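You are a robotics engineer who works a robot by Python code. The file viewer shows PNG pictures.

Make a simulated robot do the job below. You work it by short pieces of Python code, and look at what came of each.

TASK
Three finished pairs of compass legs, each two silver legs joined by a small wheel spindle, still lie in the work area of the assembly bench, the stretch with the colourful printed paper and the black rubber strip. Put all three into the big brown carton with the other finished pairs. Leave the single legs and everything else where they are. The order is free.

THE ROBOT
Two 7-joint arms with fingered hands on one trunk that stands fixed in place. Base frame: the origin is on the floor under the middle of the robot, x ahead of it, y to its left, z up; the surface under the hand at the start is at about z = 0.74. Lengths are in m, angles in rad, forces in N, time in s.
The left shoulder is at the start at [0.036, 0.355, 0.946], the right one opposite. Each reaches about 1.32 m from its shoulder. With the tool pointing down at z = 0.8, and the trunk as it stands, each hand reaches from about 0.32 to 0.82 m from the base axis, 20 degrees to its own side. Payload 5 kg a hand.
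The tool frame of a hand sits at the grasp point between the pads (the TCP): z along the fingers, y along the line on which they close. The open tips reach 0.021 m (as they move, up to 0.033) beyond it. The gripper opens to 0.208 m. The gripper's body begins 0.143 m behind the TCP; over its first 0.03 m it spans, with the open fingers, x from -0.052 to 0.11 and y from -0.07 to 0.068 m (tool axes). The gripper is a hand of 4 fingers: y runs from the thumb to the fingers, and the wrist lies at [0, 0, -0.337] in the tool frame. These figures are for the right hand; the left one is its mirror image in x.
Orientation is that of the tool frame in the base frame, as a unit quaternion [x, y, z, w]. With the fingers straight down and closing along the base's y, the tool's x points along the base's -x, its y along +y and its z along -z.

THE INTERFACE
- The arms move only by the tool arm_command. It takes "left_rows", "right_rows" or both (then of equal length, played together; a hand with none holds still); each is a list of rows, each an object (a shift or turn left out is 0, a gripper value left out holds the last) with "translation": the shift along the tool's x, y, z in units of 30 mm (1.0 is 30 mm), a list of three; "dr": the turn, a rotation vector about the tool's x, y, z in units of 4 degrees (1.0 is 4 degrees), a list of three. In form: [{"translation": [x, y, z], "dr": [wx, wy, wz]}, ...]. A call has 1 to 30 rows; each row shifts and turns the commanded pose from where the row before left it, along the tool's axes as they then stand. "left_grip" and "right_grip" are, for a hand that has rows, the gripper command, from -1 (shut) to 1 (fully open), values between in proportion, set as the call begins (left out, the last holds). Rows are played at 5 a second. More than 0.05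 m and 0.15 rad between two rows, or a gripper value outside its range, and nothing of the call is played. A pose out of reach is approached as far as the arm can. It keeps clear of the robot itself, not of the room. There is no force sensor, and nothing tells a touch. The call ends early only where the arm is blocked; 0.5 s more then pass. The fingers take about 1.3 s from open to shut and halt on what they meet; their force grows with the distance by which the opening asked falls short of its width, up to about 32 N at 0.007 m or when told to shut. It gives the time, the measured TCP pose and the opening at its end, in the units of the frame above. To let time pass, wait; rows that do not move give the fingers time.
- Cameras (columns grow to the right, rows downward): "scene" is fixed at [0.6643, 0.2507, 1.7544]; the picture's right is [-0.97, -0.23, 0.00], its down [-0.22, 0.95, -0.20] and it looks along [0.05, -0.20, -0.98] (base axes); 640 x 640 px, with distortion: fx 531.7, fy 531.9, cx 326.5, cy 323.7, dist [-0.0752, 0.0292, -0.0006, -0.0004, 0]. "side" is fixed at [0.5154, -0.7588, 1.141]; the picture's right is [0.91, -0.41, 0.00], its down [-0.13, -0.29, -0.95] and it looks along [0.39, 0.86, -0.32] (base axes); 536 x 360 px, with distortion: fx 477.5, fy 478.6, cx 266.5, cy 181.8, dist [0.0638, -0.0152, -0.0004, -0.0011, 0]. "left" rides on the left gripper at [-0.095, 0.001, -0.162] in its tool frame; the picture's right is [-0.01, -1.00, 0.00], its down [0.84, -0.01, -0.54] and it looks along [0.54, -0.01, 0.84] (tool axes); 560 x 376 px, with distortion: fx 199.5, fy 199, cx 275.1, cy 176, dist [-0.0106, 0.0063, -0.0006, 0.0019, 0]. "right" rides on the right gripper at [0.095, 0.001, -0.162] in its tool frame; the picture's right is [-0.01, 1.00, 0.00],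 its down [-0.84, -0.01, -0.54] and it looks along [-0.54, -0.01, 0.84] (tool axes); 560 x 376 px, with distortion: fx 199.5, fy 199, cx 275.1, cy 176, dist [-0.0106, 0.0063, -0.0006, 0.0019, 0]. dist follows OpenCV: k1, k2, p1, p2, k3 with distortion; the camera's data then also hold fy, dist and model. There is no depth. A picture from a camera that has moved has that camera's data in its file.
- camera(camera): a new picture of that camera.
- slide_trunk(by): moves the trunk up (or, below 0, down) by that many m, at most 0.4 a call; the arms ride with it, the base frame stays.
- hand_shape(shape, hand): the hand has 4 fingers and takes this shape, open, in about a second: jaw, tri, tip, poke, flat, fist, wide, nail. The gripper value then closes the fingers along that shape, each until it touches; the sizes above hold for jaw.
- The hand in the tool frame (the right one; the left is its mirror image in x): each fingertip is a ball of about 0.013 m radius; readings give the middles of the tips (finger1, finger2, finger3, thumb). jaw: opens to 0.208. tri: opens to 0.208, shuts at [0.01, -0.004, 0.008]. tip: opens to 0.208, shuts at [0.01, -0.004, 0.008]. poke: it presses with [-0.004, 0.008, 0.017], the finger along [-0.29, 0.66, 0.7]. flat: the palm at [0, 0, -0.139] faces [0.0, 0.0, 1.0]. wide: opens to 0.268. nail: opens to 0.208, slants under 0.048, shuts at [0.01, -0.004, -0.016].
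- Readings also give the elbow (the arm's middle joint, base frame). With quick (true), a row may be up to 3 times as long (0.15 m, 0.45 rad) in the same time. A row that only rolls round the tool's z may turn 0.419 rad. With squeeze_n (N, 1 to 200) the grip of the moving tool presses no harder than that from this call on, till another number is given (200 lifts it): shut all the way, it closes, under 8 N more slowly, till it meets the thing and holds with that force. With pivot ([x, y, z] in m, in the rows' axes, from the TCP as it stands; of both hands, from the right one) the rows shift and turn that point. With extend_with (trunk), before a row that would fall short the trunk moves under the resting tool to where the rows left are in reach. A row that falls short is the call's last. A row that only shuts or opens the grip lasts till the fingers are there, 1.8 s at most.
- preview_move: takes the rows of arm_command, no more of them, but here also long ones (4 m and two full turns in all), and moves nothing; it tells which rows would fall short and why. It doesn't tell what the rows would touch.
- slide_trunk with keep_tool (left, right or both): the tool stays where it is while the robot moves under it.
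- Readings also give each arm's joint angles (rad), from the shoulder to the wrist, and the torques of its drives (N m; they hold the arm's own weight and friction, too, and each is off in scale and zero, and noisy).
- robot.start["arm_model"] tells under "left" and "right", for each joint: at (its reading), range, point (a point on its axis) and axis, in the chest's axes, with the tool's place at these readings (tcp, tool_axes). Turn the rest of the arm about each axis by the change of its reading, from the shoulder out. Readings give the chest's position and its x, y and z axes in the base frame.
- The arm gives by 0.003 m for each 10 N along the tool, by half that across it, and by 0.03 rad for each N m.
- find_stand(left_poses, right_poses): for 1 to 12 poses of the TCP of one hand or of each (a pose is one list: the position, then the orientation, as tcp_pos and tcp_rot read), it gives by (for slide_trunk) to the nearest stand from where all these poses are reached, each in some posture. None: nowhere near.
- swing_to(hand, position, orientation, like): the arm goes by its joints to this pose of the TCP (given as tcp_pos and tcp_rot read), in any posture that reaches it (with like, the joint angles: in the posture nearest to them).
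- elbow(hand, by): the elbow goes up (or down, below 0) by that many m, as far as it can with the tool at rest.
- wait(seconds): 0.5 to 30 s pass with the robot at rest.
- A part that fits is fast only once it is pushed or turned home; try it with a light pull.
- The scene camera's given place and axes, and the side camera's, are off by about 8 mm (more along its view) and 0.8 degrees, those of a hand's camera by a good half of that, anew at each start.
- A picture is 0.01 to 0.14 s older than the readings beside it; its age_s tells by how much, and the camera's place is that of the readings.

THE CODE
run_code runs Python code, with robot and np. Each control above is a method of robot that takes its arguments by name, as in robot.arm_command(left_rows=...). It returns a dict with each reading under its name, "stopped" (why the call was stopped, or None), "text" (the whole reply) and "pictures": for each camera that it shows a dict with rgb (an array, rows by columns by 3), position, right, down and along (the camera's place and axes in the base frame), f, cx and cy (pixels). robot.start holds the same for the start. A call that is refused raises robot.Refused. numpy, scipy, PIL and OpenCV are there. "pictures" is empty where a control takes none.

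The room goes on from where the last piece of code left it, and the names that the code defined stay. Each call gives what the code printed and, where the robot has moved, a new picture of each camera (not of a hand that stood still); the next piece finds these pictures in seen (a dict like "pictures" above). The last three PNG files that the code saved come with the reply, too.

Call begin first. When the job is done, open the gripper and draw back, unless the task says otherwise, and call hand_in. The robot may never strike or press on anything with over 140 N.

Request:
begin()

```text
The code runs in /workdir/runs/start0.
time_s: 0.0
left_tcp_pos: [0.7857, 0.4579, 0.9908]
left_tcp_rot: [-0.029, 1.0, 0.001, 0.0]
left_opening: 0.2077
left_shape: jaw
left_fingertips: [[-0.0293, 0.1166, 0.0083], [0.0295, 0.1168, 0.0078], [0.0293, -0.1173, 0.008], [-0.0293, -0.1169, 0.0082]]
left_joint angles: [2.065, 0.7, -1.497, 1.211, -1.368, 2.011, -0.944]
left_joint torques: [49.84, -2.81, 14.31, -3.88, -0.78, -0.37, -0.17]
left_elbow: [0.4126, 0.6598, 1.1218]
right_tcp_pos: [0.7882, -0.2267, 0.9859]
right_tcp_rot: [-0.028, 1.0, 0.0, 0.0]
right_opening: 0.2078
right_shape: jaw
right_fingertips: [[0.0291, 0.1162, 0.0088], [-0.0288, 0.1154, 0.0093], [-0.0292, -0.1154, 0.0089], [0.029, -0.1169, 0.0079]]
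right_joint angles: [1.979, 0.412, -1.353, 1.201, 1.758, -2.011, -0.759]
right_joint torques: [66.4, -0.94, 25.03, 2.35, 0.14, -0.05, 0.18]
right_elbow: [0.4858, -0.5263, 1.1188]
trunk travel left (down, up): [-0.325, 0.296]
chest position: [0.0157, -0.0005, 0.9463]
chest axes: [[0.998, 0.0, -0.0626], [0.0, 1.0, 0.0], [0.0626, 0.0, 0.998]]
at 0 s; pictures: scene, right, left, side
```

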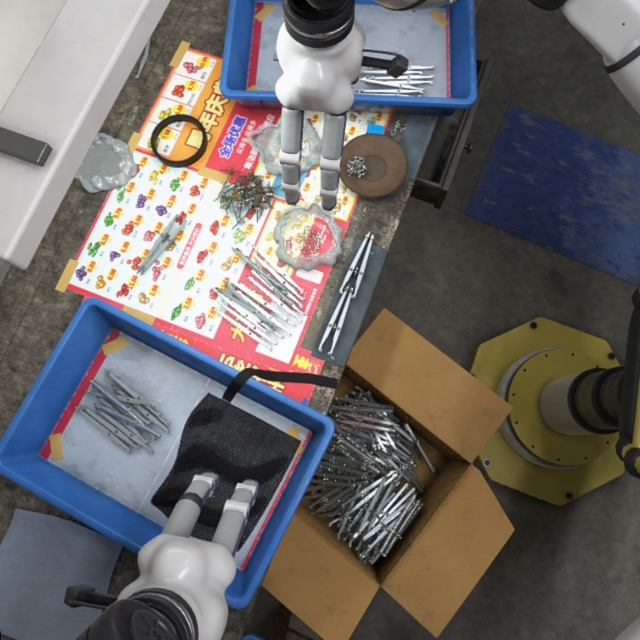

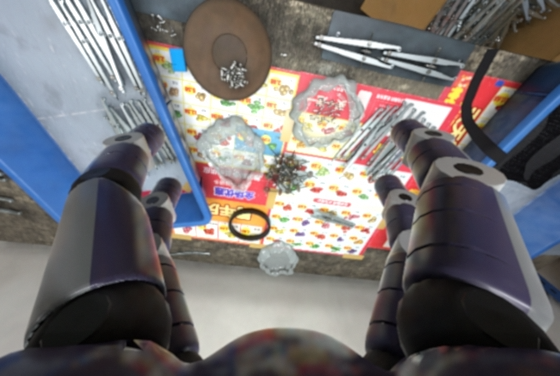

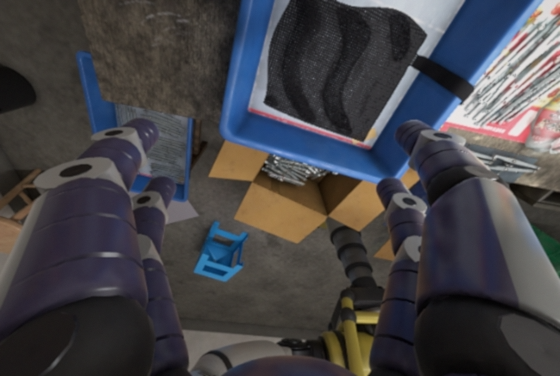

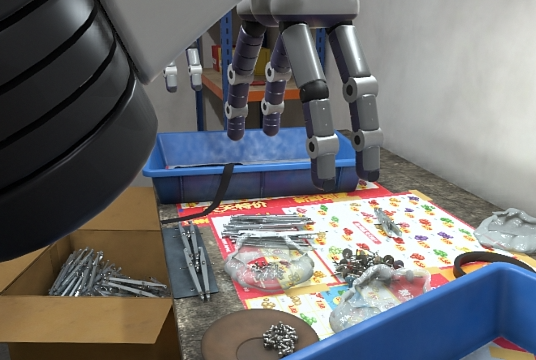

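```python
from PIL import Image
import cv2
S=robot.start
print(S.keys())
for k,p in S['pictures'].items():
    print(k,{a:(b if a!='rgb' else b.shape) for a,b in p.items()})
print(S['arm_model'])
def crop(p,box,sc,name):
    im=Image.fromarray(p['rgb']).crop(box)
    im=im.resize((int(im.width*sc),int(im.height*sc)),Image.BICUBIC); im.save(name)
crop(S['pictures']['scene'],(200,190,420,400),4.5,'a.png')
crop(S['pictures']['right'],(290,0,500,190),4.5,'b.png')
crop(S['pictures']['side'],(130,180,350,330),4.5,'c.png')
```

```text
dict_keys(['stopped', 'text', 'time_s', 'left_tcp_pos', 'left_tcp_rot', 'left_opening', 'left_shape', 'left_fingertips', 'left_joint angles', 'left_joint torques', 'left_elbow', 'right_tcp_pos', 'right_tcp_rot', 'right_opening', 'right_shape', 'right_fingertips', 'right_joint angles', 'right_joint torques', 'right_elbow', 'trunk travel left (down, up)', 'chest position', 'chest axes', 'pictures', 'arm_model'])
scene {'position': array([0.6643, 0.2507, 1.7544]), 'right': array([-0.9743, -0.2254,  0.    ]), 'down': array([-0.2206,  0.9538, -0.2038]), 'along': array([ 0.0459, -0.1986, -0.979 ]), 'f': 531.7, 'cx': 326.5, 'cy': 323.7, 'fy': 531.9, 'dist': array([-0.0752,  0.0292, -0.0006, -0.0004,  0.    ]), 'model': 'radial', 'age_s': 0.031, 'rgb': (640, 640, 3)}
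right {'position': array([ 0.6911, -0.2312,  1.148 ]), 'right': array([-4.150e-02,  9.991e-01, -2.000e-04]), 'down': array([0.8413, 0.0351, 0.5395]), 'along': array([ 0.539 ,  0.0222, -0.842 ]), 'f': 199.5, 'cx': 275.1, 'cy': 176.0, 'fy': 199.0, 'dist': array([-0.0106,  0.0063, -0.0006,  0.0019,  0.    ]), 'model': 'radial', 'age_s': 0.022, 'rgb': (376, 560, 3)}
left {'position': array([0.8809, 0.4643, 1.1526]), 'right': array([ 7.150e-02, -9.974e-01, -6.000e-04]), 'down': array([-0.8407, -0.0606,  0.5381]), 'along': array([-0.5368, -0.0379, -0.8429]), 'f': 199.5, 'cx': 275.1, 'cy': 176.0, 'fy': 199.0, 'dist': array([-0.0106,  0.0063, -0.0006,  0.0019,  0.    ]), 'model': 'radial', 'age_s': 0.031, 'rgb': (376, 560, 3)}
side {'position': array([ 0.5154, -0.7588,  1.141 ]), 'right': array([ 0.9121, -0.41  ,  0.    ]), 'down': array([-0.1314, -0.2924, -0.9472]), 'along': array([ 0.3883,  0.8639, -0.3206]), 'f': 477.5, 'cx': 266.5, 'cy': 181.8, 'fy': 478.6, 'dist': array([ 0.0638, -0.0152, -0.0004, -0.0011,  0.    ]), 'model': 'radial', 'age_s': 0.042, 'rgb': (360, 536, 3)}
{'left': {'at': [2.06472, 0.69953, -1.49837, 1.21143, -1.36851, 2.00992, -0.9444], 'range': [[-1.15192, 2.96706], [-0.40143, 2.56563], [-2.56563, 2.56563], [0.03491, 2.51327], [-2.86234, 2.86234], [-2.00713, 2.00713], [-3.00197, 3.00197]], 'point': [[0.02, 0.2686, 0.0], [0.02, 0.3553, 0.0], [0.123, 0.4537, 0.0555], [0.3831, 0.655, 0.1985], [0.5101, 0.6139, 0.2774], [0.745, 0.4578, 0.4284], [0.7484, 0.4578, 0.3735]], 'axis': [[0.0, -1.0, 0.0], [-0.474, 0.0, 0.8805], [-0.6738, -0.6438, -0.3627], [0.5138, -0.0554, -0.8561], [-0.7341, 0.488, -0.4721], [0.5381, 0.8422, 0.0337], [-0.0626, 0.0001, 0.998]], 'slides': [False, False, False, False, False, False, False], 'tcp': [0.7661, 0.4578, 0.0919], 'tool_axes':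 [[-0.9964, -0.0568, -0.0625], [-0.0567, 0.9984, -0.0036], [0.0626, -0.0001, -0.998]]}, 'right': {'at': [1.97938, 0.4112, -1.3528, 1.20079, 1.75824, -2.00992, -0.76009], 'range': [[-1.15192, 2.96706], [-0.40143, 2.56563], [-2.56563, 2.56563], [0.03491, 2.51327], [-2.86234, 2.86234], [-2.00713, 2.00713], [-3.00197, 3.00197]], 'point': [[0.02, -0.2686, 0.0], [0.02, -0.3553, 0.0], [0.1486, -0.4164, 0.0557], [0.4589, -0.5257, 0.1987], [0.5683, -0.4478, 0.276], [0.7468, -0.2271, 0.4235], [0.7503, -0.2271, 0.3686]], 'axis': [[0.0, -1.0, 0.0], [0.3972, 0.0, -0.9177], [0.8412, -0.3997, 0.3641], [-0.4671, -0.1982, 0.8617], [0.558, 0.6899, 0.4611], [0.7609, -0.6471, 0.0475], [0.0625, 0.0002, -0.998]], 'slides': [False, False, False, False, False, False, False], 'tcp': [0.7679, -0.227, 0.087], 'tool_axes': [[-0.9965, -0.0562, -0.0624], [-0.0561, 0.9984, -0.0033], [0.0625, 0.0002, -0.998]]}}
at 0 s; pictures: a.png, b.png, c.png
```

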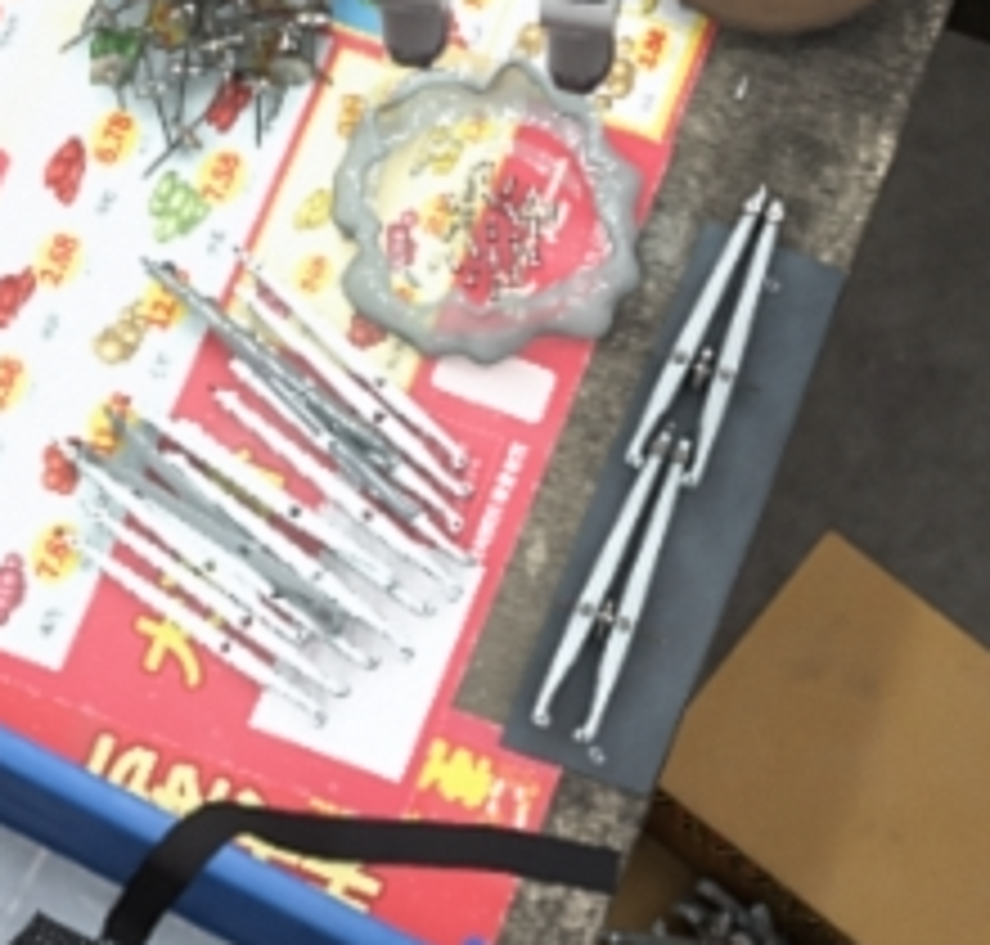

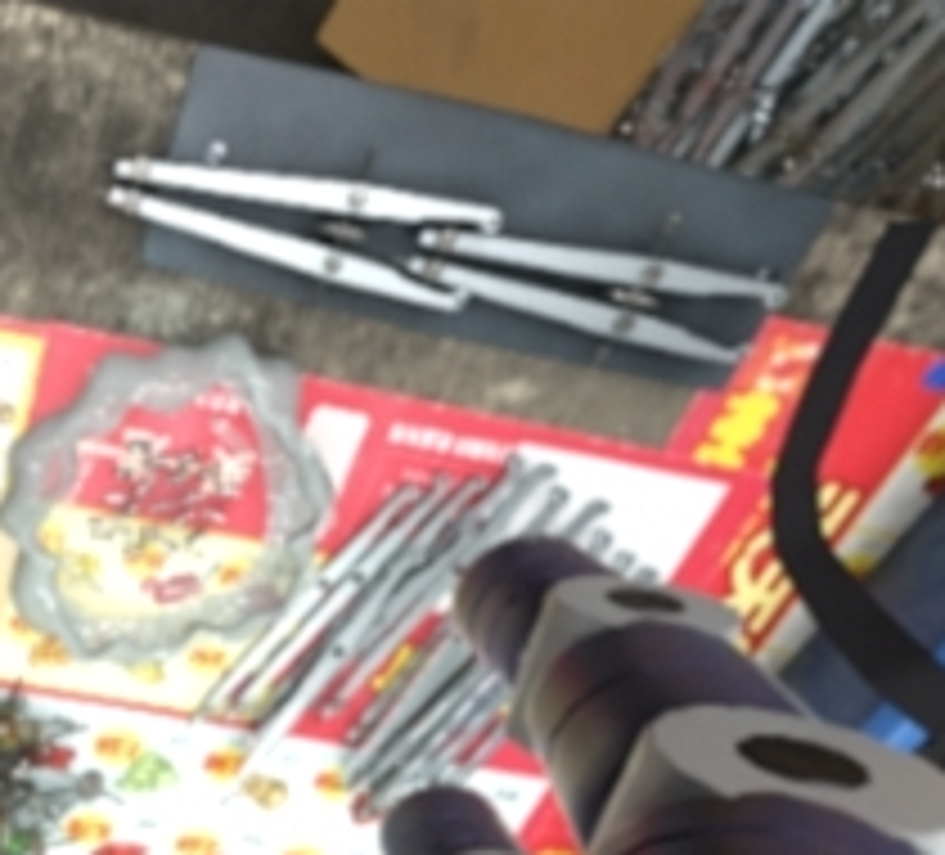

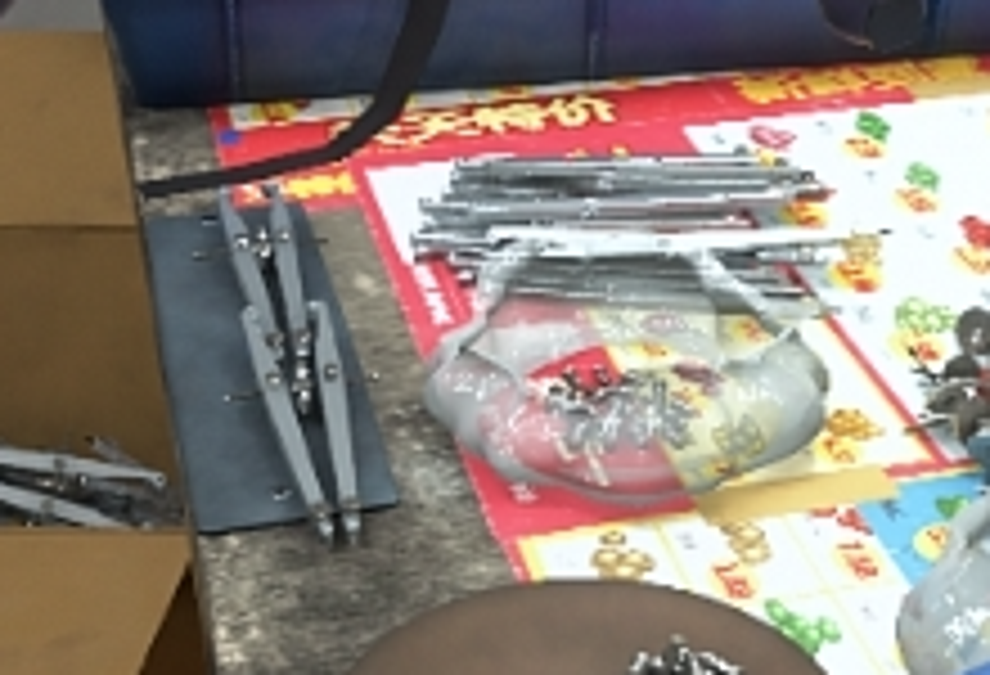

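```python
crop(S['pictures']['scene'],(60,100,280,320),4.5,'a.png')
crop(S['pictures']['right'],(220,130,400,290),5.5,'b.png')
crop(S['pictures']['side'],(316,170,536,320),4.5,'c.png')
```

```text
at 0 s; pictures: a.png, b.png, c.png
```

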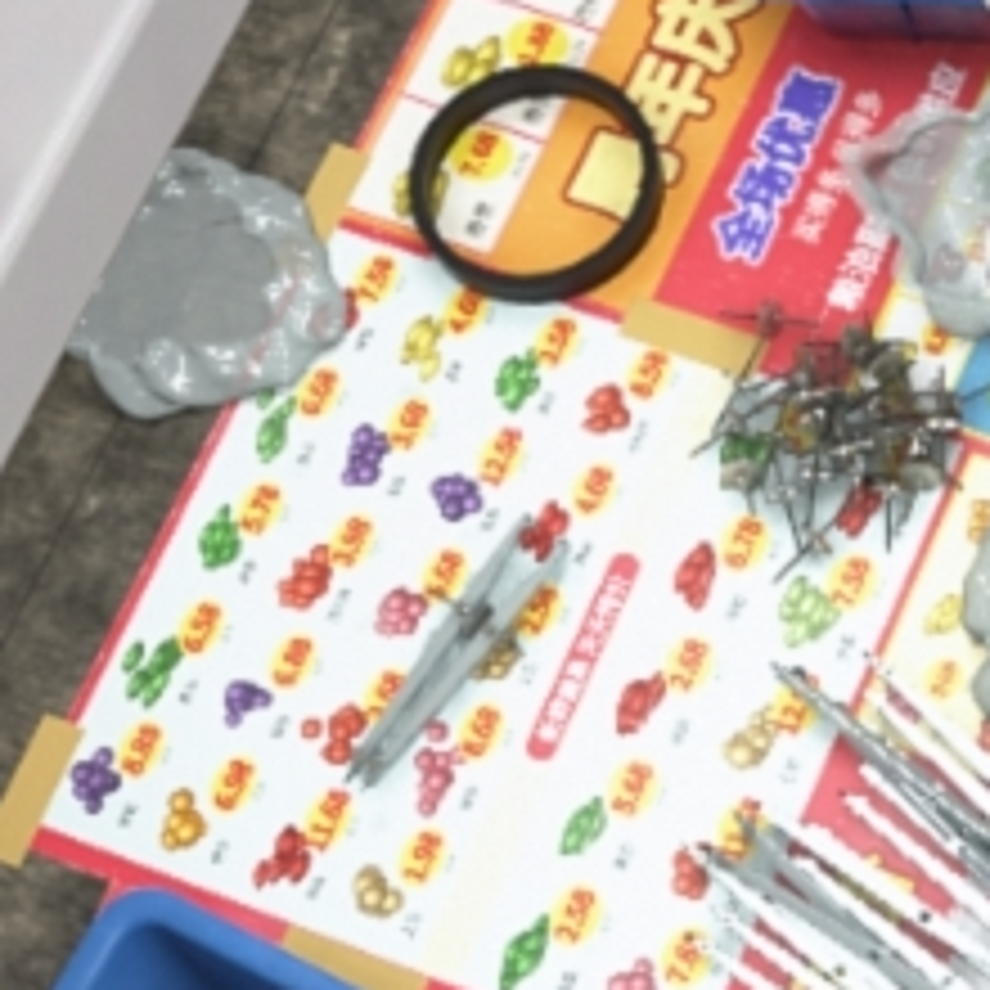

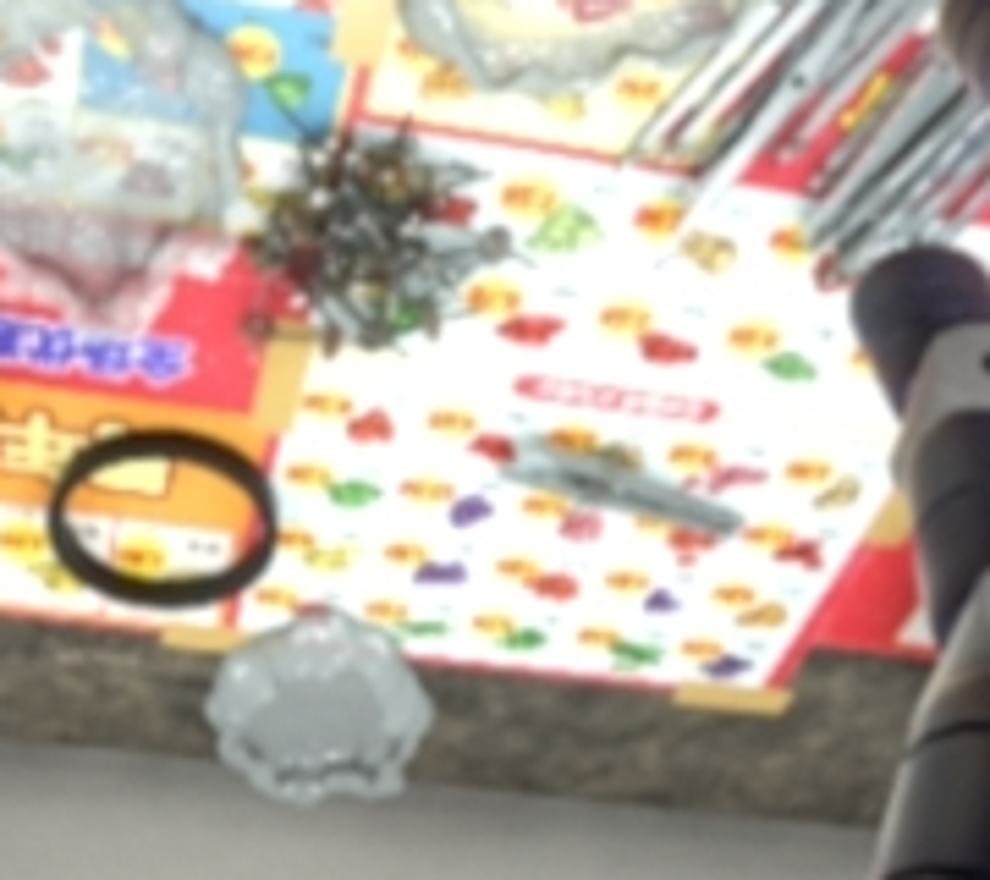

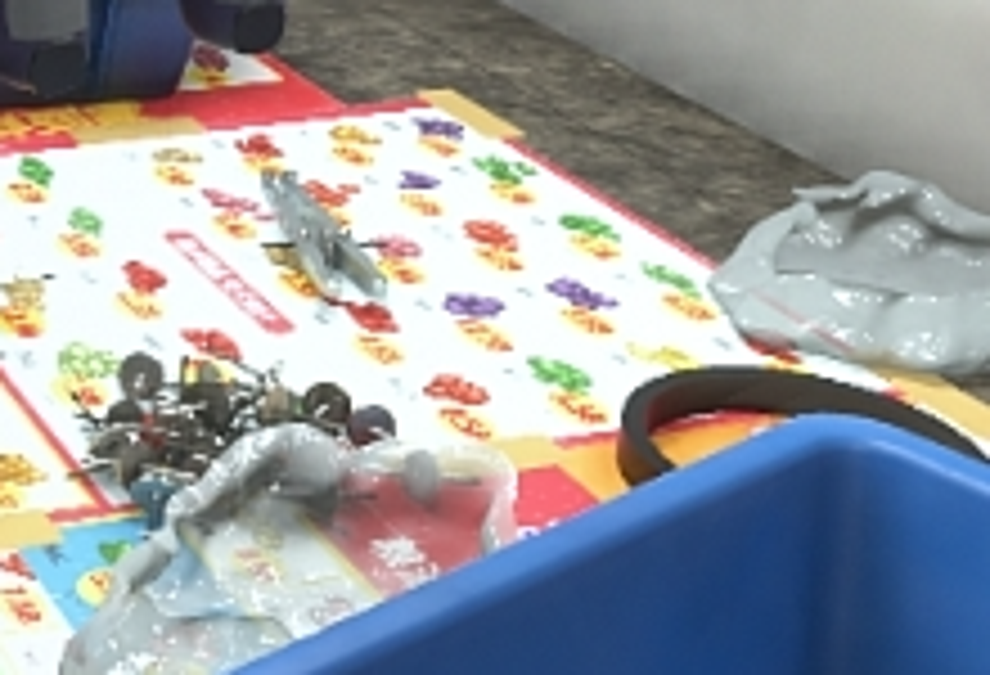

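```python
from scipy.spatial.transform import Rotation as Rot
np.set_printoptions(precision=4,suppress=True)
def Kof(p): return np.array([[p['f'],0,p['cx']],[0,p['fy'],p['cy']],[0,0,1.]])
def Rc(p): return np.array([p['right'],p['down'],p['along']]).T
def ray(p,u,v):
    n=cv2.undistortPoints(np.array([[[u,v]]],float),Kof(p),np.array(p['dist'],float))[0,0]
    d=Rc(p)@np.array([n[0],n[1],1.]); return np.array(p['position']),d/np.linalg.norm(d)
def onz(p,u,v,z):
    o,d=ray(p,u,v); return o+d*(z-o[2])/d[2]
def proj(p,X):
    X=np.atleast_2d(X).astype(float)
    c=(X-p['position'])@Rc(p)
    return cv2.projectPoints(c,np.zeros(3),np.zeros(3),Kof(p),np.array(p['dist'],float))[0][:,0]
def tri(obs):
    A=np.zeros((3,3));b=np.zeros(3)
    for p,u,v in obs:
        o,d=ray(p,u,v);M=np.eye(3)-np.outer(d,d);A+=M;b+=M@o
    X=np.linalg.solve(A,b)
    return X,[np.linalg.norm(np.cross(X-ray(p,u,v)[0],ray(p,u,v)[1])) for p,u,v in obs]
P=S['pictures']
def cc(x0,y0,sc,u,v): return (x0+(u+.5)/sc-.5,y0+(v+.5)/sc-.5)
pts={'A_wheel':((703,365),(345,232),(303,378)),'B_wheel':((605,615),(635,297),(263,240)),
'A_tip':((769,198),(115,182),(338,535)),'B_head1':((541,718),(740,353),(272,190)),'B_head2':((585,735),(775,295),(226,195))}
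for k,(a,b,c) in pts.items():
    obs=[(P['scene'],*cc(200,190,4.5,*a)),(P['right'],*cc(290,0,4.5,*b)),(P['side'],*cc(130,180,4.5,*c))]
    print(k,tri(obs),[onz(*o,0.745) for o in obs])
obs=[(P['scene'],*cc(60,100,4.5,475,622)),(P['right'],*cc(220,130,5.5,588,485)),(P['side'],*cc(316,170,4.5,335,250))]
print('C',tri(obs),[onz(*o,0.745) for o in obs])
for uv in [(360,778),(527,517),(563,540)]: print(onz(P['scene'],*cc(60,100,4.5,*uv),0.745))
for uv in [(385,310),(511,408),(471,462),(345,365),(380,583),(513,530),(437,637),(275,510)]:
    print(uv,[onz(P['scene'],*uv,z) for z in (0.7,0.6,0.5)])
```

```text
A_wheel (array([ 0.6886, -0.074 ,  0.7589]), [np.float64(0.011607541730674714), np.float64(0.006366013376887808), np.float64(0.010776753469375483)]) [array([ 0.6791, -0.0716,  0.745 ]), array([ 0.6883, -0.0755,  0.745 ]), array([ 0.7073, -0.0411,  0.745 ])]
B_wheel (array([0.7056, 0.044 , 0.7591]), [np.float64(0.011620505721110527), np.float64(0.007545039102138491), np.float64(0.011962998290767786)]) [array([0.6962, 0.0476, 0.745 ]), array([0.7053, 0.0446, 0.745 ]), array([0.7267, 0.0865, 0.745 ])]
A_tip (array([ 0.6759, -0.1601,  0.7482]), [np.float64(0.010910686157850425), np.float64(0.005581359129027283), np.float64(0.009236980302123348)]) [array([ 0.667 , -0.1546,  0.745 ]), array([ 0.6761, -0.1652,  0.745 ]), array([ 0.6874, -0.1504,  0.745 ])]
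B_head1 (array([0.7228, 0.0938, 0.7589]), [np.float64(0.011999308950558712), np.float64(0.006936793761222936), np.float64(0.012269506828614019)]) [array([0.7128, 0.0975, 0.745 ]), array([0.7232, 0.0961, 0.745 ]), array([0.745 , 0.1379, 0.745 ])]
B_head2 (array([0.703 , 0.0967, 0.7589]), [np.float64(0.011878821356964454), np.float64(0.007191534651231986), np.float64(0.012435026154241103)]) [array([0.6929, 0.1004, 0.745 ]), array([0.7026, 0.0988, 0.745 ]), array([0.7243, 0.141 , 0.745 ])]
C (array([ 1.0819, -0.0651,  0.7474]), [np.float64(0.01632997627257649), np.float64(0.007850711654665936), np.float64(0.015153921945441675)]) [array([ 1.0696, -0.0533,  0.745 ]), array([ 1.081 , -0.0726,  0.745 ]), array([ 1.1117, -0.0452,  0.745 ])]
[1.0988 0.0284 0.745 ]
[ 1.0611 -0.107   0.745 ]
[ 1.0418 -0.0999  0.745 ]
(385, 310) [array([ 0.604 , -0.0179,  0.7   ]), array([ 0.5982, -0.0433,  0.6   ]), array([ 0.5925, -0.0688,  0.5   ])]
(511, 408) [array([0.3189, 0.1207, 0.7   ]), array([0.2862, 0.1083, 0.6   ]), array([0.2534, 0.096 , 0.5   ])]
(471, 462) [array([0.3786, 0.2407, 0.7   ]), array([0.3514, 0.2398, 0.6   ]), array([0.3243, 0.2389, 0.5   ])]
(345, 365) [array([0.6588, 0.1104, 0.7   ]), array([0.6583, 0.0971, 0.6   ]), array([0.6578, 0.0838, 0.5   ])]
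(380, 583) [array([0.5046, 0.4966, 0.7   ]), array([0.4895, 0.52  , 0.6   ]), array([0.4743, 0.5433, 0.5   ])]
(513, 530) [array([0.276 , 0.3485, 0.7   ]), array([0.2392, 0.3578, 0.6   ]), array([0.2024, 0.3671, 0.5   ])]
(437, 637) [array([0.3812, 0.5671, 0.7   ]), array([0.3544, 0.5971, 0.6   ]), array([0.3276, 0.6271, 0.5   ])]
(275, 510) [array([0.7276, 0.4121, 0.7   ]), array([0.7336, 0.4275, 0.6   ]), array([0.7396, 0.4428, 0.5   ])]
at 0 s; pictures: none, as the robot has not moved
```

```python
def Rdown(yaw_deg,tilt=0):
    # yaw: direction of tool y in base (deg from +x). tilt: lean of fingers towards base +x
    a=np.radians(yaw_deg); y=np.array([np.cos(a),np.sin(a),0]); z=np.array([0,0,-1.]); x=np.cross(y,z)
    return Rot.from_matrix(np.array([x,y,z]).T)
def pose(p,R): return [float(v) for v in p]+[float(v) for v in R.as_quat()]
for name,p,yaws in [('A',(0.686,-0.09,0.745),(-8,172)),('B',(0.70,0.03,0.745),(-8,172)),('C',(1.08,-0.05,0.745),(-20,160)),('box',(0.5,0.27,0.7),(0,90,180,45,135))]:
    for y in yaws:
        for h in ('right','left'):
            try:
                r=robot.find_stand(**{h+'_poses':[pose(p,Rdown(y)),pose(np.array(p)+[0,0,0.1],Rdown(y))]})
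                print(name,y,h,r['text'])
            except Exception as e: print(name,y,h,e)
```

```text
A -8 right by: 0.0
A -8 left by: 0.1
A 172 right by: 0.0
A 172 left by: 0.1
B -8 right by: 0.1
B -8 left by: 0.0
B 172 right by: 0.1
B 172 left by: 0.0
C -20 right by: None
C -20 left by: None
C 160 right by: None
C 160 left by: None
box 0 right by: 0.0
box 0 left by: 0.0
box 90 right by: 0.0
box 90 left by: 0.0
box 180 right by: 0.0
box 180 left by: 0.0
box 45 right by: 0.0
box 45 left by: 0.0
box 135 right by: 0.0
box 135 left by: 0.0
at 0 s; pictures: scene, side
```

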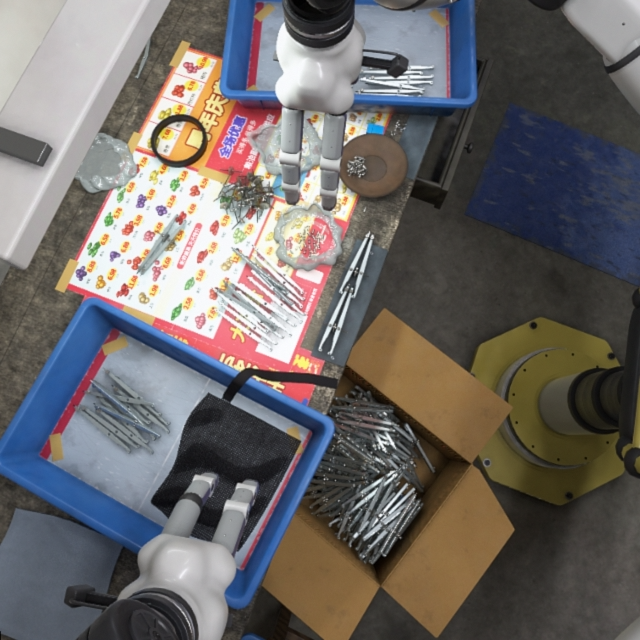

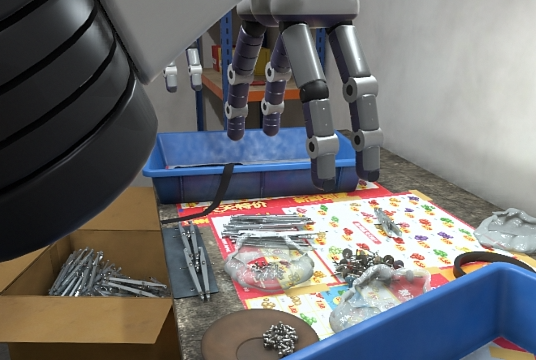

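```python
import time
def fs(h,poses):
    r=robot.find_stand(**{h+'_poses':poses}); return r['by'] if 'by' in r else r['text']
t=time.time()
for x in (0.85,0.9,0.95,1.0):
    print(x,[fs('right',[pose((x,-0.05,0.745),Rdown(y))]) for y in (-20,160)])
print(time.time()-t)
ax=np.array([0.34,0.94,0]); pin=np.array([0.94,-0.34,0])
def Rtilt(yaw,al,be):
    # al: fingers lean along +ax ; be: fingers lean along +pin
    a=np.radians(yaw); p=np.array([np.cos(a),np.sin(a),0]); 
    if p[0]<0:p=-p
    l=np.cross([0,0,1],p)
    return Rot.from_rotvec(-l*np.radians(be))*Rot.from_rotvec(p*np.radians(al))*Rdown(yaw)
print(Rtilt(-20,30,0).as_matrix()[:,2],Rtilt(-20,0,30).as_matrix()[:,2])
for al in (0,15,30,45):
    print(al,[fs('right',[pose((1.08,-0.05,0.745),Rtilt(-20,al,be))]) for be in (0,10,20,30)])
print(time.time()-t)
```

```text
0.85 [0.0, 0.0]
0.9 [0.0, 0.0]
0.95 [None, None]
1.0 [None, None]
1.6708590984344482
[ 0.171   0.4698 -0.866 ] [ 0.4698 -0.171  -0.866 ]
0 [None, None, None, None]
15 [None, None, None, 0.0]
30 [None, None, 0.0, -0.1]
45 [None, -0.2, -0.2, -0.2]
5.450322151184082
at 0 s; pictures: scene, side
```

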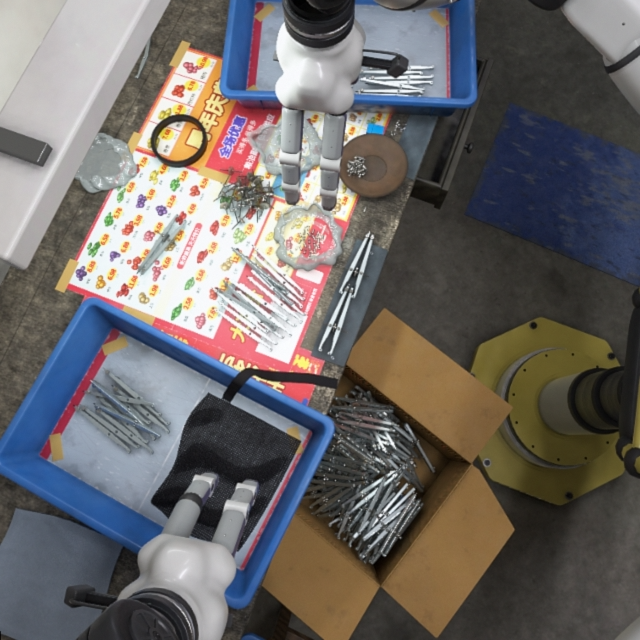

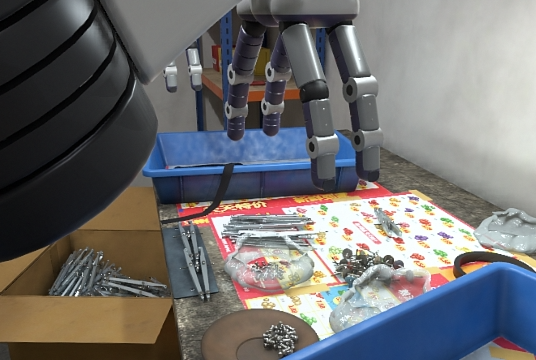

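```python
last={}
def upd(r):
    global last
    last=r; return r
def cur(h): return np.array(last[h+'_tcp_pos']),Rot.from_quat(last[h+'_tcp_rot'])
def rows_between(p0,R0,p1,R1,step=0.03,astep=0.12,nmin=1):
    rv=(R0.inv()*R1).as_rotvec(); n=max(nmin,int(np.ceil(np.linalg.norm(p1-p0)/step)),int(np.ceil(np.linalg.norm(rv)/astep)))
    rows=[]
    for i in range(n):
        Ri=R0*Rot.from_rotvec(rv*i/n)
        rows.append({'translation':[float(v) for v in Ri.inv().apply((p1-p0)/n)/0.03],'dr':[float(v) for v in rv/n/np.radians(4)]})
    return rows
def show(h):
    p,R=cur(h)
    print(h,'t',last['time_s'],'p',p,'z',R.as_matrix()[:,2],'y',R.as_matrix()[:,1],'open',last[h+'_opening'],'stopped',last['stopped'])
    print('   q',last[h+'_joint angles'],'elbow',last[h+'_elbow'],'tau',last[h+'_joint torques'])
def tips(h):
    p,R=cur(h); return p+R.apply(np.array(last[h+'_fingertips']))
for z in (1.1,1.2,1.3,1.4):
    print(z,onz(P['scene'],25,268,z),onz(P['scene'],170,0,z))
r=upd(robot.slide_trunk(by=0.1)); print(r['text'])
r=upd(robot.hand_shape(shape='nail',hand='right')); print(r['text'])
for g in (-0.4,-0.55,-0.65,-0.75,-0.85,-1):
    r=upd(robot.arm_command(right_rows=[{}]*2,right_grip=g)); print(g,r['right_opening'],r['right_fingertips'])
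```

```text
1.1 [1.0979 0.1346 1.1   ] [ 1.0325 -0.3085  1.1   ]
1.2 [1.0316 0.1523 1.2   ] [ 0.9762 -0.2231  1.2   ]
1.3 [0.9654 0.1701 1.3   ] [ 0.92   -0.1376  1.3   ]
1.4 [0.8991 0.1878 1.4   ] [ 0.8637 -0.0522  1.4   ]
time_s: 1.7
left_tcp_pos: [0.7867, 0.4586, 1.088]
left_tcp_rot: [-0.029, 1.0, 0.001, -0.001]
left_opening: 0.2077
left_shape: jaw
left_fingertips: [[-0.0293, 0.1166, 0.0083], [0.0295, 0.1168, 0.0078], [0.0293, -0.1173, 0.008], [-0.0293, -0.1169, 0.0082]]
left_joint angles: [2.011, 0.681, -1.494, 1.173, -1.386, 2.011, -0.967]
left_joint torques: [52.09, -3.86, 14.25, -3.41, -0.65, -0.27, -0.24]
left_elbow: [0.4029, 0.6467, 1.2202]
right_tcp_pos: [0.7886, -0.2273, 1.0835]
right_tcp_rot: [-0.028, 1.0, 0.0, -0.002]
right_opening: 0.2078
right_shape: jaw
right_fingertips: [[0.0291, 0.1162, 0.0088], [-0.0288, 0.1154, 0.0093], [-0.0292, -0.1154, 0.0089], [0.029, -0.1169, 0.0079]]
right_joint angles: [1.932, 0.394, -1.356, 1.161, 1.744, -2.009, -0.787]
right_joint torques: [68.68, -3.61, 24.51, 3.22, 0.53, -0.09, 0.21]
right_elbow: [0.4764, -0.5163, 1.2165]
trunk travel left (down, up): [-0.425, 0.196]
chest position: [0.0047, -0.0004, 1.0463]
chest axes: [[0.9998, 0.0, -0.019], [0.0, 1.0, -0.0001], [0.019, 0.0001, 0.9998]]
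time_s: 2.6
left_tcp_pos: [0.7863, 0.4585, 1.0906]
left_tcp_rot: [-0.029, 1.0, 0.001, 0.0]
left_opening: 0.2077
left_shape: jaw
left_fingertips: [[-0.0293, 0.1166, 0.0083], [0.0295, 0.1168, 0.0078], [0.0293, -0.1173, 0.008], [-0.0293, -0.1169, 0.0082]]
left_joint angles: [2.011, 0.681, -1.492, 1.173, -1.386, 2.011, -0.967]
left_joint torques: [50.36, -2.5, 14.05, -3.85, -0.75, -0.49, -0.21]
left_elbow: [0.4069, 0.6462, 1.2202]
right_tcp_pos: [0.7881, -0.2268, 1.0868]
right_tcp_rot: [-0.028, 1.0, 0.0, 0.0]
right_opening: 0.2078
right_shape: nail
right_fingertips: [[0.0291, 0.1162, 0.0088], [-0.0288, 0.1154, 0.0093], [-0.0292, -0.1154, 0.0089], [0.029, -0.1169, 0.0079]]
right_joint angles: [1.932, 0.394, -1.354, 1.162, 1.744, -2.009, -0.787]
right_joint torques: [66.37, -3.12, 22.91, 2.78, 0.29, 0.19, 0.13]
right_elbow: [0.479, -0.5175, 1.2165]
trunk travel left (down, up): [-0.425, 0.196]
chest position: [0.0047, 0.0002, 1.0473]
chest axes: [[0.9998, 0.0, -0.0182], [0.0, 1.0, 0.0], [0.0182, 0.0, 0.9998]]
-0.4 0.0605 [[0.0288, 0.0424, -0.002], [-0.0284, 0.0422, -0.002], [-0.0285, -0.042, -0.0021], [0.0291, -0.0442, 0.0003]]
-0.55 0.0464 [[0.0289, 0.0355, -0.016], [-0.0288, 0.0367, -0.0166], [-0.0293, -0.035, -0.0159], [0.0287, -0.0352, -0.0155]]
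-0.65 0.0357 [[0.0289, 0.0301, -0.016], [-0.0293, 0.0306, -0.0162], [-0.0294, -0.0295, -0.0162], [0.0294, -0.0313, -0.0162]]
-0.75 0.0238 [[0.0296, 0.0243, -0.016], [-0.0291, 0.0245, -0.0157], [-0.0282, -0.0239, -0.0158], [0.0296, -0.0258, -0.0161]]
-0.85 0.0139 [[0.0291, 0.0194, -0.0165], [-0.0289, 0.0198, -0.0162], [-0.0287, -0.0193, -0.0155], [0.0291, -0.0197, -0.0163]]
-1 0.0 [[0.0286, 0.0092, -0.0163], [-0.0291, 0.0101, -0.0179], [-0.0288, -0.0102, -0.0173], [0.0294, -0.0101, -0.0174]]
at 11 s; pictures: scene, right, left, side
```

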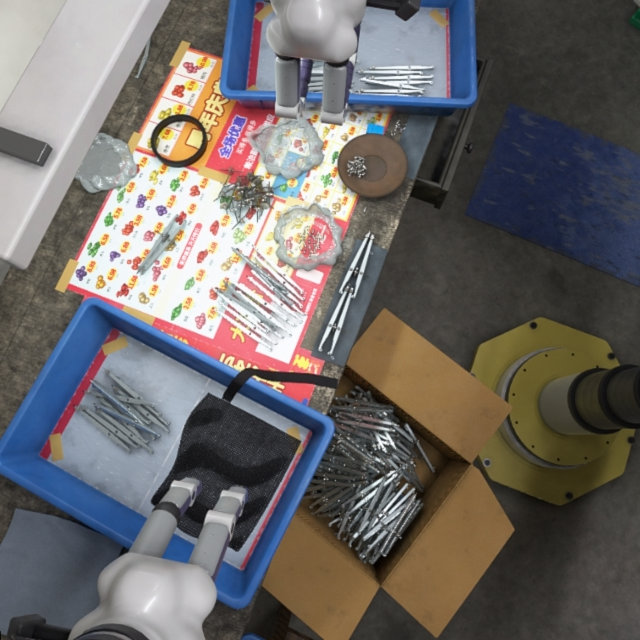

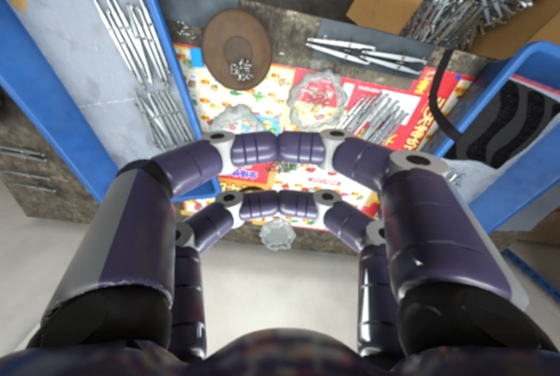

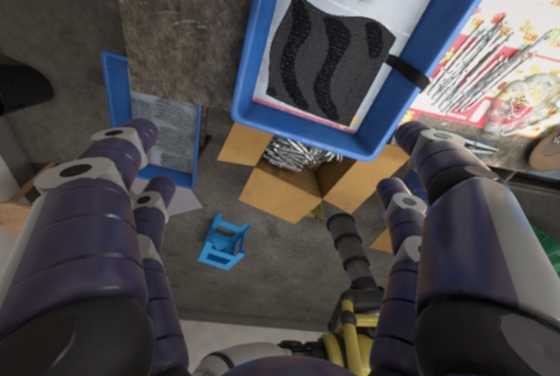

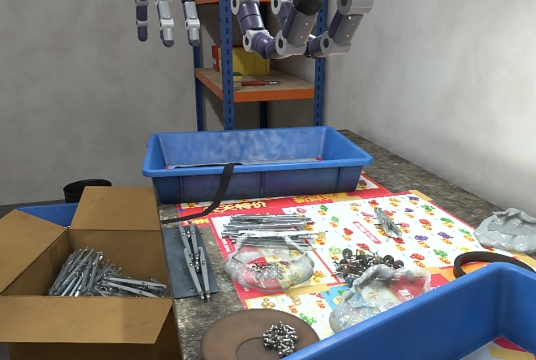

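```python
crop(seen['side'],(220,0,400,90),5,'a.png')
p0,R0=cur('right')
for yaw in (-8,172):
    rows=rows_between(p0,R0,np.array([0.69,-0.05,0.92]),Rdown(yaw))
    print(yaw,len(rows),robot.preview_move(right_rows=rows)['text'])
```

```text
-8 15 every row is in reach
right fingertips at the last pose, as now bent (base frame): [[0.702, -0.023, 0.936], [0.695, -0.08, 0.936], [0.675, -0.078, 0.936], [0.684, -0.02, 0.936]]
172 12 every row is in reach
right fingertips at the last pose, as now bent (base frame): [[0.676, -0.078, 0.936], [0.683, -0.02, 0.936], [0.703, -0.023, 0.936], [0.695, -0.081, 0.936]]
at 11 s; pictures: scene, side, a.png
```

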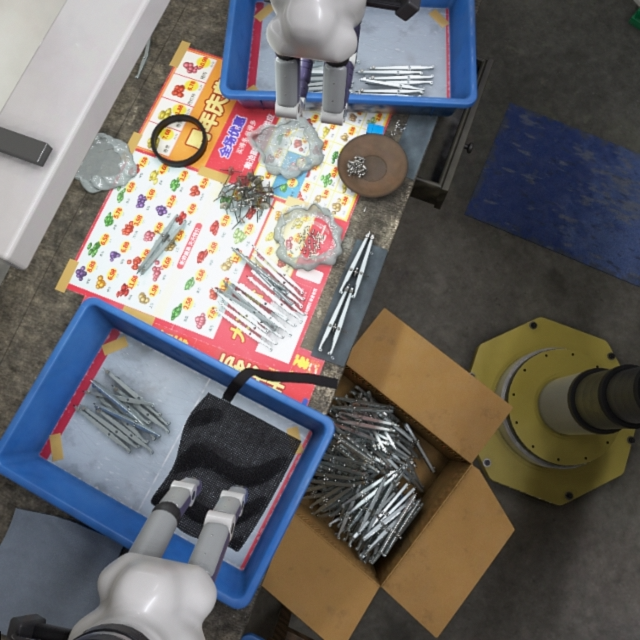

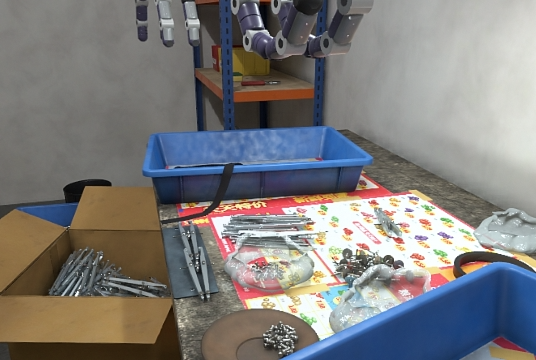

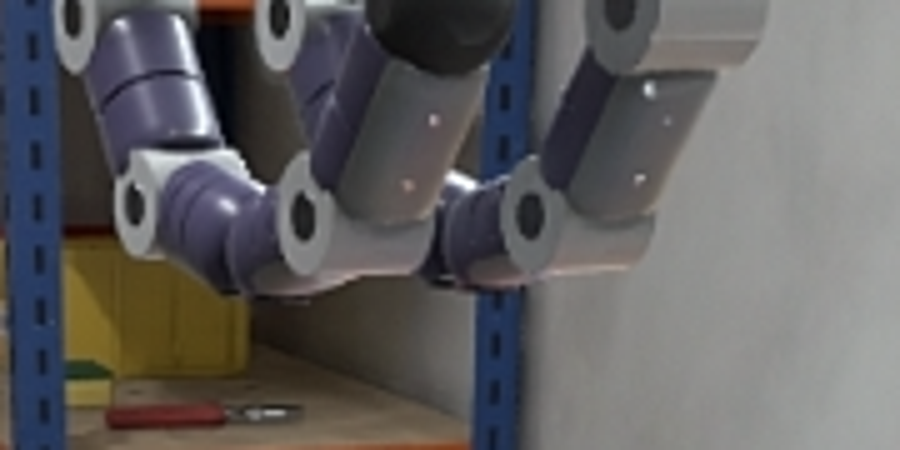

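```python
def go(h,p,R=None,step=0.03,astep=0.12,grip=None,nmin=1,**kw):
    p0,R0=cur(h)
    if R is None:R=R0
    rows=rows_between(p0,R0,np.array(p,float),R,step,astep,nmin)
    for i in range(0,len(rows),30):
        a={h+'_rows':rows[i:i+30]}
        if grip is not None:a[h+'_grip']=grip
        r=upd(robot.arm_command(**a,**kw))
        if r['stopped']: print('STOPPED',r['stopped']);break
    return r
def pic(c): return robot.camera(camera=c)['pictures'][c]
V={}
r=go('right',(0.69,-0.08,0.90),Rdown(172),grip=0.6); show('right')
r=upd(robot.wait(seconds=0.5)); show('right')
V['a1']=pic('right'); V['a1']['tcp']=cur('right')
crop(V['a1'],(130,0,430,260),3.5,'a.png')
```

```text
right t 14.5 p [ 0.6884 -0.0812  0.8982] z [ 0.0011 -0.0043 -1.    ] y [-0.9906  0.1368 -0.0017] open 0.165 stopped None
   q [1.852, 0.374, -1.557, 1.583, 1.815, -1.679, -1.782] elbow [0.4941, -0.5049, 1.1726] tau [60.32, -0.31, 29.67, -1.51, 0.53, 0.27, 0.53]
right t 15.0 p [ 0.6885 -0.0811  0.8981] z [ 0.0013 -0.0015 -1.    ] y [-0.9902  0.1396 -0.0015] open 0.165 stopped None
   q [1.852, 0.374, -1.555, 1.581, 1.817, -1.679, -1.78] elbow [0.4941, -0.5049, 1.1726] tau [59.91, -0.51, 29.31, -0.36, 0.14, 0.25, 0.21]
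at 15 s; pictures: scene, right, side, a.png
```

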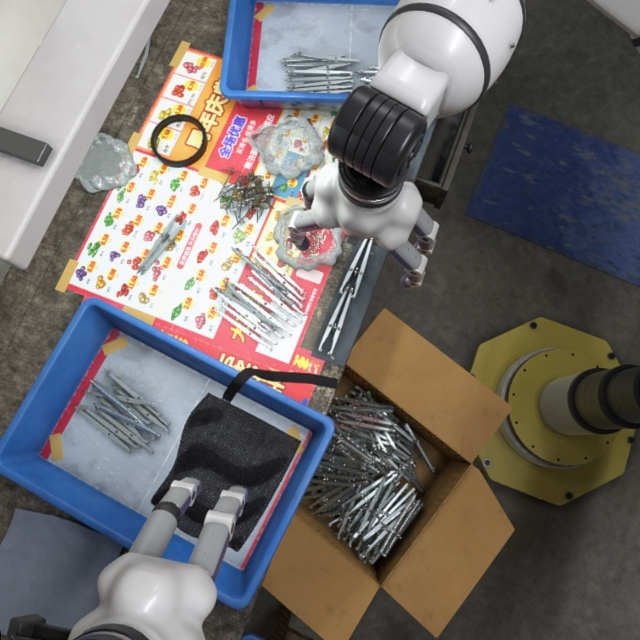

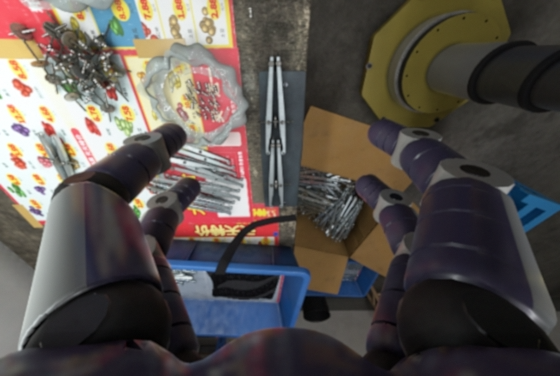

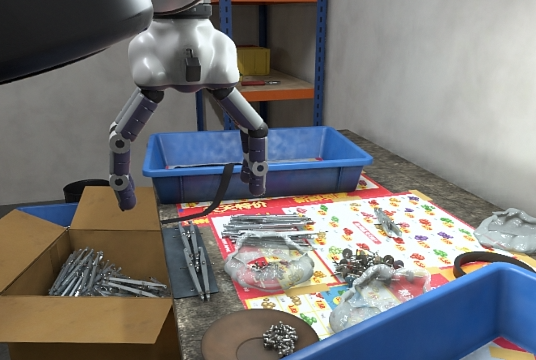

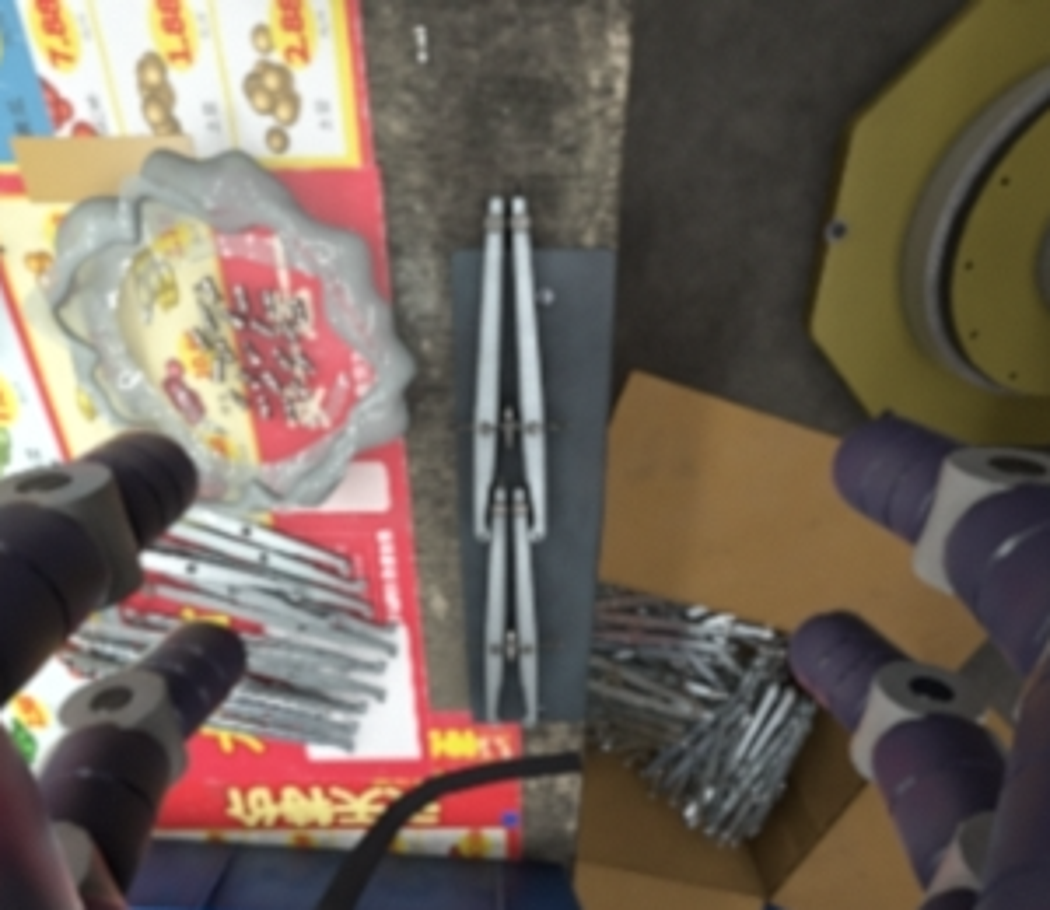

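```python
def view(name,p,R,c='right',**kw):
    go(c,p,R,**kw); upd(robot.wait(seconds=0.5)); V[name]=pic(c); V[name]['tcp']=cur(c); show(c)
view('a2',(0.685,-0.10,0.82),Rdown(172))
view('a3',(0.705,0.04,0.82),Rdown(172))
crop(V['a2'],(150,20,400,280),4,'a.png')
crop(V['a3'],(150,0,400,260),4,'b.png')
```

```text
right t 16.5 p [ 0.6857 -0.099   0.8205] z [ 0.0013 -0.0015 -1.    ] y [-0.9902  0.1396 -0.0015] open 0.165 stopped None
   q [1.775, 0.424, -1.597, 1.66, 1.744, -1.607, -1.765] elbow [0.4954, -0.531, 1.1334] tau [63.0, -0.35, 30.69, 1.41, 0.32, 0.07, 0.3]
right t 18.5 p [0.7057 0.0392 0.8196] z [-0.0041  0.0017 -1.    ] y [-0.9902  0.1396  0.0043] open 0.165 stopped None
   q [1.766, 0.154, -1.597, 1.41, 1.747, -1.599, -1.745] elbow [0.5274, -0.396, 1.1343] tau [63.87, 2.83, 29.42, 1.43, 0.28, 0.23, 0.3]
at 18 s; pictures: scene, right, side, a.png, b.png
```

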